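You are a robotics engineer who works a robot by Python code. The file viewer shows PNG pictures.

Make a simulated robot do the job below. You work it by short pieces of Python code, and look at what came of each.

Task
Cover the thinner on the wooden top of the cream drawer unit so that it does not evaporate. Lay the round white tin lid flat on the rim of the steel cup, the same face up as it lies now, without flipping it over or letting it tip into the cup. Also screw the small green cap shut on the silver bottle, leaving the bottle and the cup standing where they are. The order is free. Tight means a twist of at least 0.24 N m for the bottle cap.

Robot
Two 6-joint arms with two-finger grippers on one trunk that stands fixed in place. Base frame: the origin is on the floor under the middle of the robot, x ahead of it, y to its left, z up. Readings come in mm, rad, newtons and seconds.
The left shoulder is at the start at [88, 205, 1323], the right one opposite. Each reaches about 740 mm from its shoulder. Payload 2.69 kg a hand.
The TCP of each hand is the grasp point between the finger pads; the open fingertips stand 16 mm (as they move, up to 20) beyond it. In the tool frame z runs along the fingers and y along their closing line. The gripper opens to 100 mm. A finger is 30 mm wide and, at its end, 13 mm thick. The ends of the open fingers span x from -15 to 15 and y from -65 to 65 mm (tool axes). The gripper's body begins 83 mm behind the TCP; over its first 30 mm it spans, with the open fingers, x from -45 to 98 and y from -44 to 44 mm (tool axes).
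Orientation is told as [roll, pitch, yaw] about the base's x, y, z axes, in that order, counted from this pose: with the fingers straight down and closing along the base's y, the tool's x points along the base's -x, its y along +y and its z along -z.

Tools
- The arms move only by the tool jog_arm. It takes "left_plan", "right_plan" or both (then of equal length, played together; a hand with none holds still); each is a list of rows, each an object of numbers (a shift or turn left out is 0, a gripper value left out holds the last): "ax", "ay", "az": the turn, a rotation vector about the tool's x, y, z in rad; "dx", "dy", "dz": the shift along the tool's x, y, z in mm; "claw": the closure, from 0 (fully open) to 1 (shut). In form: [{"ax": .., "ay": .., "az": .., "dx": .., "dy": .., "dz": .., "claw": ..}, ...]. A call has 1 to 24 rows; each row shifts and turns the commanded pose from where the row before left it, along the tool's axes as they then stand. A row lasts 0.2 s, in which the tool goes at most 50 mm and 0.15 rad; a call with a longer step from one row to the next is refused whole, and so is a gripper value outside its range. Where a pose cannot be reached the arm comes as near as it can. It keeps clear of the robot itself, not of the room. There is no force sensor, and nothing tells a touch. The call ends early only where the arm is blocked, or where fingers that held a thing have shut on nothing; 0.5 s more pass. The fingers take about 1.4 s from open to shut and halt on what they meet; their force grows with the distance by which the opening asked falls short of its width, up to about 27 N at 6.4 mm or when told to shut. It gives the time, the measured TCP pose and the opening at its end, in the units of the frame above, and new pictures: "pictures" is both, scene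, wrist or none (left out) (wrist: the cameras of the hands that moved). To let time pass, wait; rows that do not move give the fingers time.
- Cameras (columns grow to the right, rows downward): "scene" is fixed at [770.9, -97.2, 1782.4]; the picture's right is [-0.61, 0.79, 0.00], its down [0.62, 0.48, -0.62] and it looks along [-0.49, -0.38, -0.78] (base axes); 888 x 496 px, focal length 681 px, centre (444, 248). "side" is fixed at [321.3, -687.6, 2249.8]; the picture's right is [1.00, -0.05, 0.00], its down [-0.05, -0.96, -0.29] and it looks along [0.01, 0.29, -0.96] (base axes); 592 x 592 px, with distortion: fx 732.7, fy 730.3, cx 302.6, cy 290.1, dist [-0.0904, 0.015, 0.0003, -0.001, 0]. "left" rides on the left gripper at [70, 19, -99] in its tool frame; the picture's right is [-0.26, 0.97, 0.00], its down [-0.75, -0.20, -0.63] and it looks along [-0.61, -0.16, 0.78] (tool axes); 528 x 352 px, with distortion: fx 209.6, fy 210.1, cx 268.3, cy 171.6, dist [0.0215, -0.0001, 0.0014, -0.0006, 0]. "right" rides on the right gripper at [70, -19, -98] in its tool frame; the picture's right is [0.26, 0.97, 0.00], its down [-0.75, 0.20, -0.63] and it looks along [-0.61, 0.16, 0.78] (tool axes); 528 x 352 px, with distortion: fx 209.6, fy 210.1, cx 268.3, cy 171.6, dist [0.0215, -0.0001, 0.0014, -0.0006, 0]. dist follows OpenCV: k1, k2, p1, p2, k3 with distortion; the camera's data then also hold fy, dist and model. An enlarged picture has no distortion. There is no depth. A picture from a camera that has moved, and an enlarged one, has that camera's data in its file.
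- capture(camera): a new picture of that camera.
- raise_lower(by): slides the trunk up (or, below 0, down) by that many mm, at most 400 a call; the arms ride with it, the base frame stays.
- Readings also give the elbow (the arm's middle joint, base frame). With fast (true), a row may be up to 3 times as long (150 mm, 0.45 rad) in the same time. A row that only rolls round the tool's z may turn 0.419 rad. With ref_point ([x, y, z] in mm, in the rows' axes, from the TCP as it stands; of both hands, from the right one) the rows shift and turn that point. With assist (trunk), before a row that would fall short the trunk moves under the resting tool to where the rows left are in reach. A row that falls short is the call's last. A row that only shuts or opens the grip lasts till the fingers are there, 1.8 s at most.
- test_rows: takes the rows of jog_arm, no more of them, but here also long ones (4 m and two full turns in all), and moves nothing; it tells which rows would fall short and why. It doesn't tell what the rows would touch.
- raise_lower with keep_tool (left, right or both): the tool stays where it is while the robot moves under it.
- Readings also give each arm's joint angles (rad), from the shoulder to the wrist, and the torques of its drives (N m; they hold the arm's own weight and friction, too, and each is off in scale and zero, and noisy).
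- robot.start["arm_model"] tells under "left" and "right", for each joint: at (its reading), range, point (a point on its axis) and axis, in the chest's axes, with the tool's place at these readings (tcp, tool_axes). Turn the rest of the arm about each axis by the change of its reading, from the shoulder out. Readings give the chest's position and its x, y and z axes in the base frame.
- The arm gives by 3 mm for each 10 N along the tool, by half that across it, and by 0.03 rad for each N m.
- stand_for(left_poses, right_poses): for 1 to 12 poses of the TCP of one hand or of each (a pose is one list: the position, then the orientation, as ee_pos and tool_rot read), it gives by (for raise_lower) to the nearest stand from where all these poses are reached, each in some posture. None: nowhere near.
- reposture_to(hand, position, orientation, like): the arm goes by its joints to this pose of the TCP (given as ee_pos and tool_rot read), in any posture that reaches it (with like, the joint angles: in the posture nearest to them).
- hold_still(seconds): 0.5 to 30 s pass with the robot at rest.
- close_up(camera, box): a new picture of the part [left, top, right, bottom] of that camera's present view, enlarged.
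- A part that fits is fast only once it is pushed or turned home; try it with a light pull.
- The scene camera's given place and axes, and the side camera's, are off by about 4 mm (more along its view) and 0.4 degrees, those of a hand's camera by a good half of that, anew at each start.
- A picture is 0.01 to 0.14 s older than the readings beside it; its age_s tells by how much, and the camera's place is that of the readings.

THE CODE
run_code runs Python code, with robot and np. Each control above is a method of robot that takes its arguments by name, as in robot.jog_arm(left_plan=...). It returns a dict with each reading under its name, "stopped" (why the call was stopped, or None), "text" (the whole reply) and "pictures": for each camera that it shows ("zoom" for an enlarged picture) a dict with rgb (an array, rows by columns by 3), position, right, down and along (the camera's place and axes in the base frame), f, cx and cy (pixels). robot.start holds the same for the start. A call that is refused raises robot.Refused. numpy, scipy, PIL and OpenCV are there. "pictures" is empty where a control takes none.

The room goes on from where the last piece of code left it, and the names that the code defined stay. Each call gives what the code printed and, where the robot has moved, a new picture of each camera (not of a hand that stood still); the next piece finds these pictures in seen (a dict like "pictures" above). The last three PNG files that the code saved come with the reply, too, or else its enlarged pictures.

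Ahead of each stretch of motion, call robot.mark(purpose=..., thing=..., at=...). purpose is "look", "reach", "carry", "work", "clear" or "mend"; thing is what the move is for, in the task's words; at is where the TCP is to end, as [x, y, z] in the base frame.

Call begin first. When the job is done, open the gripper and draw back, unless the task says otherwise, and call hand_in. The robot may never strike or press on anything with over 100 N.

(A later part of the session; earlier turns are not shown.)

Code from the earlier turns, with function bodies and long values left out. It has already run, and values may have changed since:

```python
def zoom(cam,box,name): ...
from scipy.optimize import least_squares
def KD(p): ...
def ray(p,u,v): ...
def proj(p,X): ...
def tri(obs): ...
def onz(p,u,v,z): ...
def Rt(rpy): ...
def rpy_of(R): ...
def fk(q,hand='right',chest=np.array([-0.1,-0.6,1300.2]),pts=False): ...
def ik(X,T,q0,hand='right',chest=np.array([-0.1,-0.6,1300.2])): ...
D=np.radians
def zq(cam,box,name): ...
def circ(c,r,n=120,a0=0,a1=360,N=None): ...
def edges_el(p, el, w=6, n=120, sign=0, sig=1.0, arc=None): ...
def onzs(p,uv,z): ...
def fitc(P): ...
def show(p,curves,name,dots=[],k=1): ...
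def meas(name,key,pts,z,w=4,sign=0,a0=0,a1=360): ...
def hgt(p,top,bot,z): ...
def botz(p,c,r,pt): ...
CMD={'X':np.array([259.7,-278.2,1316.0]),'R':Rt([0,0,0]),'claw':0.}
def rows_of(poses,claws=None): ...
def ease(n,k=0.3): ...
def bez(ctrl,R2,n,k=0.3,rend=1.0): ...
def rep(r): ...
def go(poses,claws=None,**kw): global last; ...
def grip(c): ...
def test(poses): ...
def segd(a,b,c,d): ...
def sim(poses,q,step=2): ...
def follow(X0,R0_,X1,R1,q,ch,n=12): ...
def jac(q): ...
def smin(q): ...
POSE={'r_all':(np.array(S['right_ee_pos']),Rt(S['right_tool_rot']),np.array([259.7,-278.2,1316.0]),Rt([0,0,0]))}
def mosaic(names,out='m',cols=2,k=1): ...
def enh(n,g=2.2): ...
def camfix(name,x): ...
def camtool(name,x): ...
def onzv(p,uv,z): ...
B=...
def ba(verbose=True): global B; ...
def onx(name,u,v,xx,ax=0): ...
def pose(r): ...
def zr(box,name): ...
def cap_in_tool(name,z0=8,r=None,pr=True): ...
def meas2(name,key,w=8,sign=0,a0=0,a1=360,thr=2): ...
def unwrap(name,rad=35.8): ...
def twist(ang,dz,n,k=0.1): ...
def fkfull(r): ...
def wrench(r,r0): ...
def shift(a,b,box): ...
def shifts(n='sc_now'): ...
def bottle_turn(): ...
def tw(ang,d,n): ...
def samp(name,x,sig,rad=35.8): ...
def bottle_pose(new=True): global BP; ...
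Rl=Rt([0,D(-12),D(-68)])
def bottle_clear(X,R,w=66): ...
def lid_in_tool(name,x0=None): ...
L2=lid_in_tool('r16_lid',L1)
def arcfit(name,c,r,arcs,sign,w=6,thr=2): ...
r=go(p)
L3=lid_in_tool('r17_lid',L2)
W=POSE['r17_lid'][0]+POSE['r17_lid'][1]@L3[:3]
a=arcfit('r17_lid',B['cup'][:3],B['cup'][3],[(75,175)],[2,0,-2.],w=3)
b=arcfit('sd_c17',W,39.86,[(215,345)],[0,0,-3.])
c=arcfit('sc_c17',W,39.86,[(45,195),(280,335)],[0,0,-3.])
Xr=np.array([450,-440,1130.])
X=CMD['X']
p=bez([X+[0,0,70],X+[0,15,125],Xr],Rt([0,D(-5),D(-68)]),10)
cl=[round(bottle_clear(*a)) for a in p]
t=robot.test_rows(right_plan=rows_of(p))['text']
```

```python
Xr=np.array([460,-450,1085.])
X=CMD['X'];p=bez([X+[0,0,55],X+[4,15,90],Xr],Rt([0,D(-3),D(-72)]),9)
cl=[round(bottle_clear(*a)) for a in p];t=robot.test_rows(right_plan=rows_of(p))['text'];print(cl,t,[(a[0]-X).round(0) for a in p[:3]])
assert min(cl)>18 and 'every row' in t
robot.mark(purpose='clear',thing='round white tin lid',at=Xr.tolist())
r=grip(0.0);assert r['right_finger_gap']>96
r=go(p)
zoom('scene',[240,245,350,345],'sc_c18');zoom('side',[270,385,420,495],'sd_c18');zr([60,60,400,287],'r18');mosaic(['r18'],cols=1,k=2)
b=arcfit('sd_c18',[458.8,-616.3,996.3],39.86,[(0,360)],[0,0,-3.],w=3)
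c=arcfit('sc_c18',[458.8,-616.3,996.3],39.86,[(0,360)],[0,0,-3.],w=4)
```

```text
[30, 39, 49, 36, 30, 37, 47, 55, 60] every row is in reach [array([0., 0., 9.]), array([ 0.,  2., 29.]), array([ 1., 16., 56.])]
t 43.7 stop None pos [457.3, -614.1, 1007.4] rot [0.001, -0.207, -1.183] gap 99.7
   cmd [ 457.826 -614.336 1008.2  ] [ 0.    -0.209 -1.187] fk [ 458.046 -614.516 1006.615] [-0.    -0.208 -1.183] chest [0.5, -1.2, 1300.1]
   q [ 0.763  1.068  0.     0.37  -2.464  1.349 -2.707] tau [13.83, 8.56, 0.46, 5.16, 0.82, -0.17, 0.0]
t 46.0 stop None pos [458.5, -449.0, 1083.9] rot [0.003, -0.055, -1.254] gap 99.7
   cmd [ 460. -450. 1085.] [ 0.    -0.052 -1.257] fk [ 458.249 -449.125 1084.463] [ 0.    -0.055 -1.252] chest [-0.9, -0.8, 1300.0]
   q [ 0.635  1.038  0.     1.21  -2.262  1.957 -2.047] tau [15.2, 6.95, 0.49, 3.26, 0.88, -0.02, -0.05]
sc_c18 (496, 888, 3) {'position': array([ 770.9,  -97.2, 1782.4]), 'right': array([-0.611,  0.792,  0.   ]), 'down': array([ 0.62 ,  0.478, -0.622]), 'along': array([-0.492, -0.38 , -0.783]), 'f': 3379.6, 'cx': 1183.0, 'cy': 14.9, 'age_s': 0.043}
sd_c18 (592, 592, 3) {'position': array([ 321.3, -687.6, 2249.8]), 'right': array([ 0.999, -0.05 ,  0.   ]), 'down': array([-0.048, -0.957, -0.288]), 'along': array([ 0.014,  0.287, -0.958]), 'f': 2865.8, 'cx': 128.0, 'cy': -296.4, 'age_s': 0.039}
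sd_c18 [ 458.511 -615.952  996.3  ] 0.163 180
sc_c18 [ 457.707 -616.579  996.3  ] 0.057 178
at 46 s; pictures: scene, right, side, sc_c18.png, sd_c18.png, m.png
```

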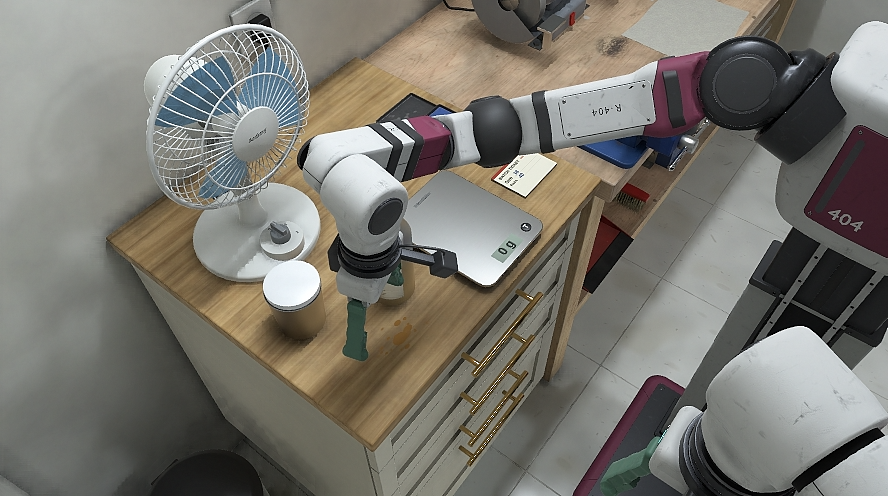

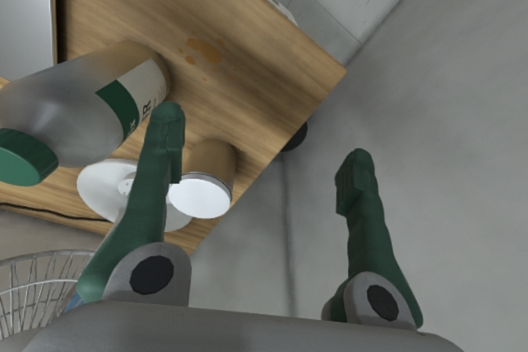

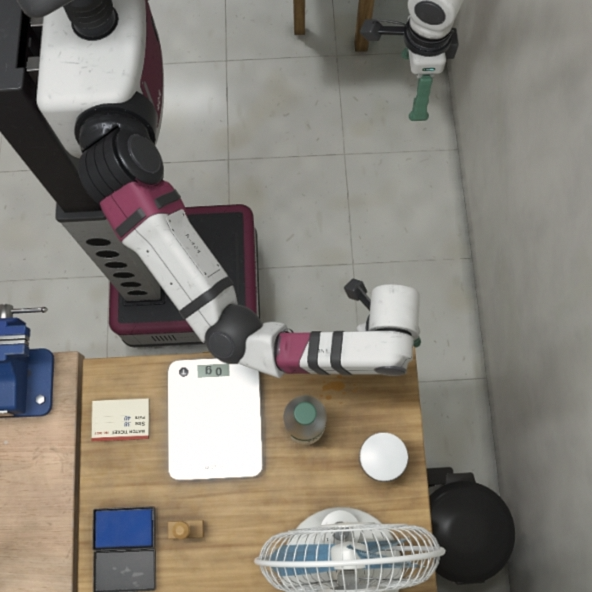

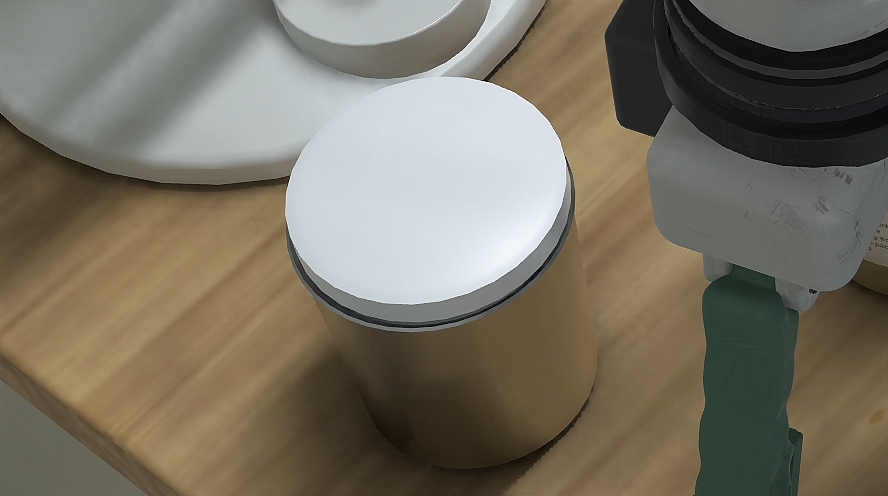

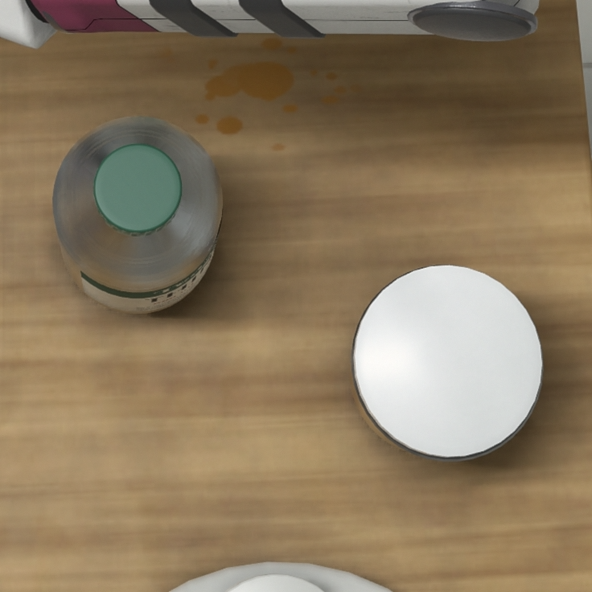

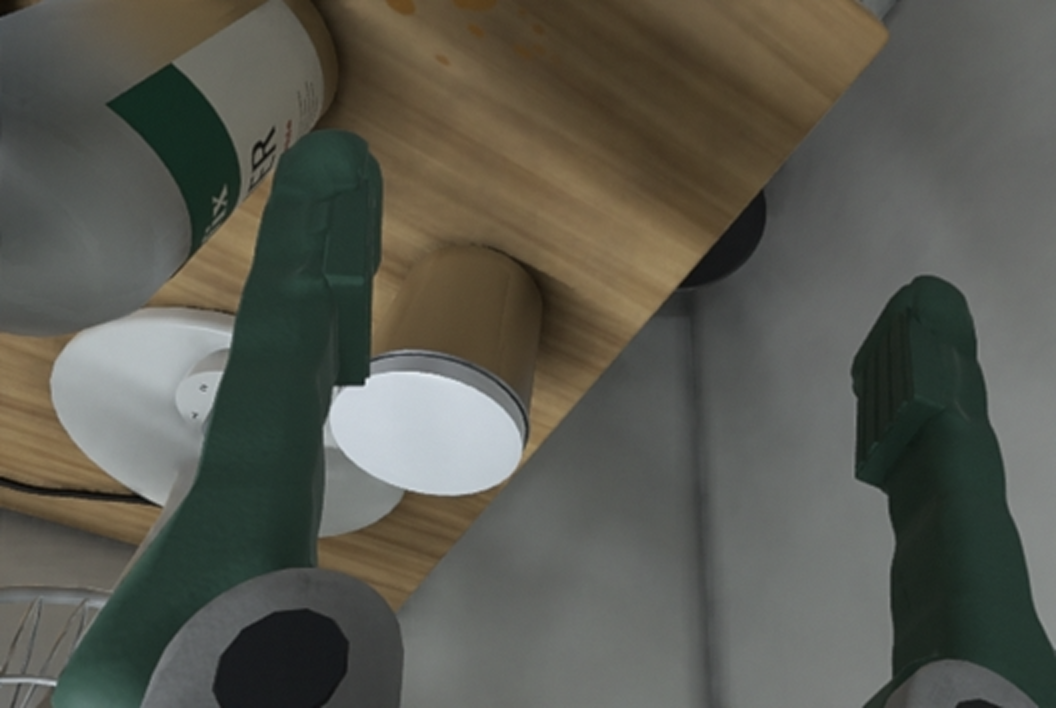

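Request:
hand_in()

```text
Handed in.
```

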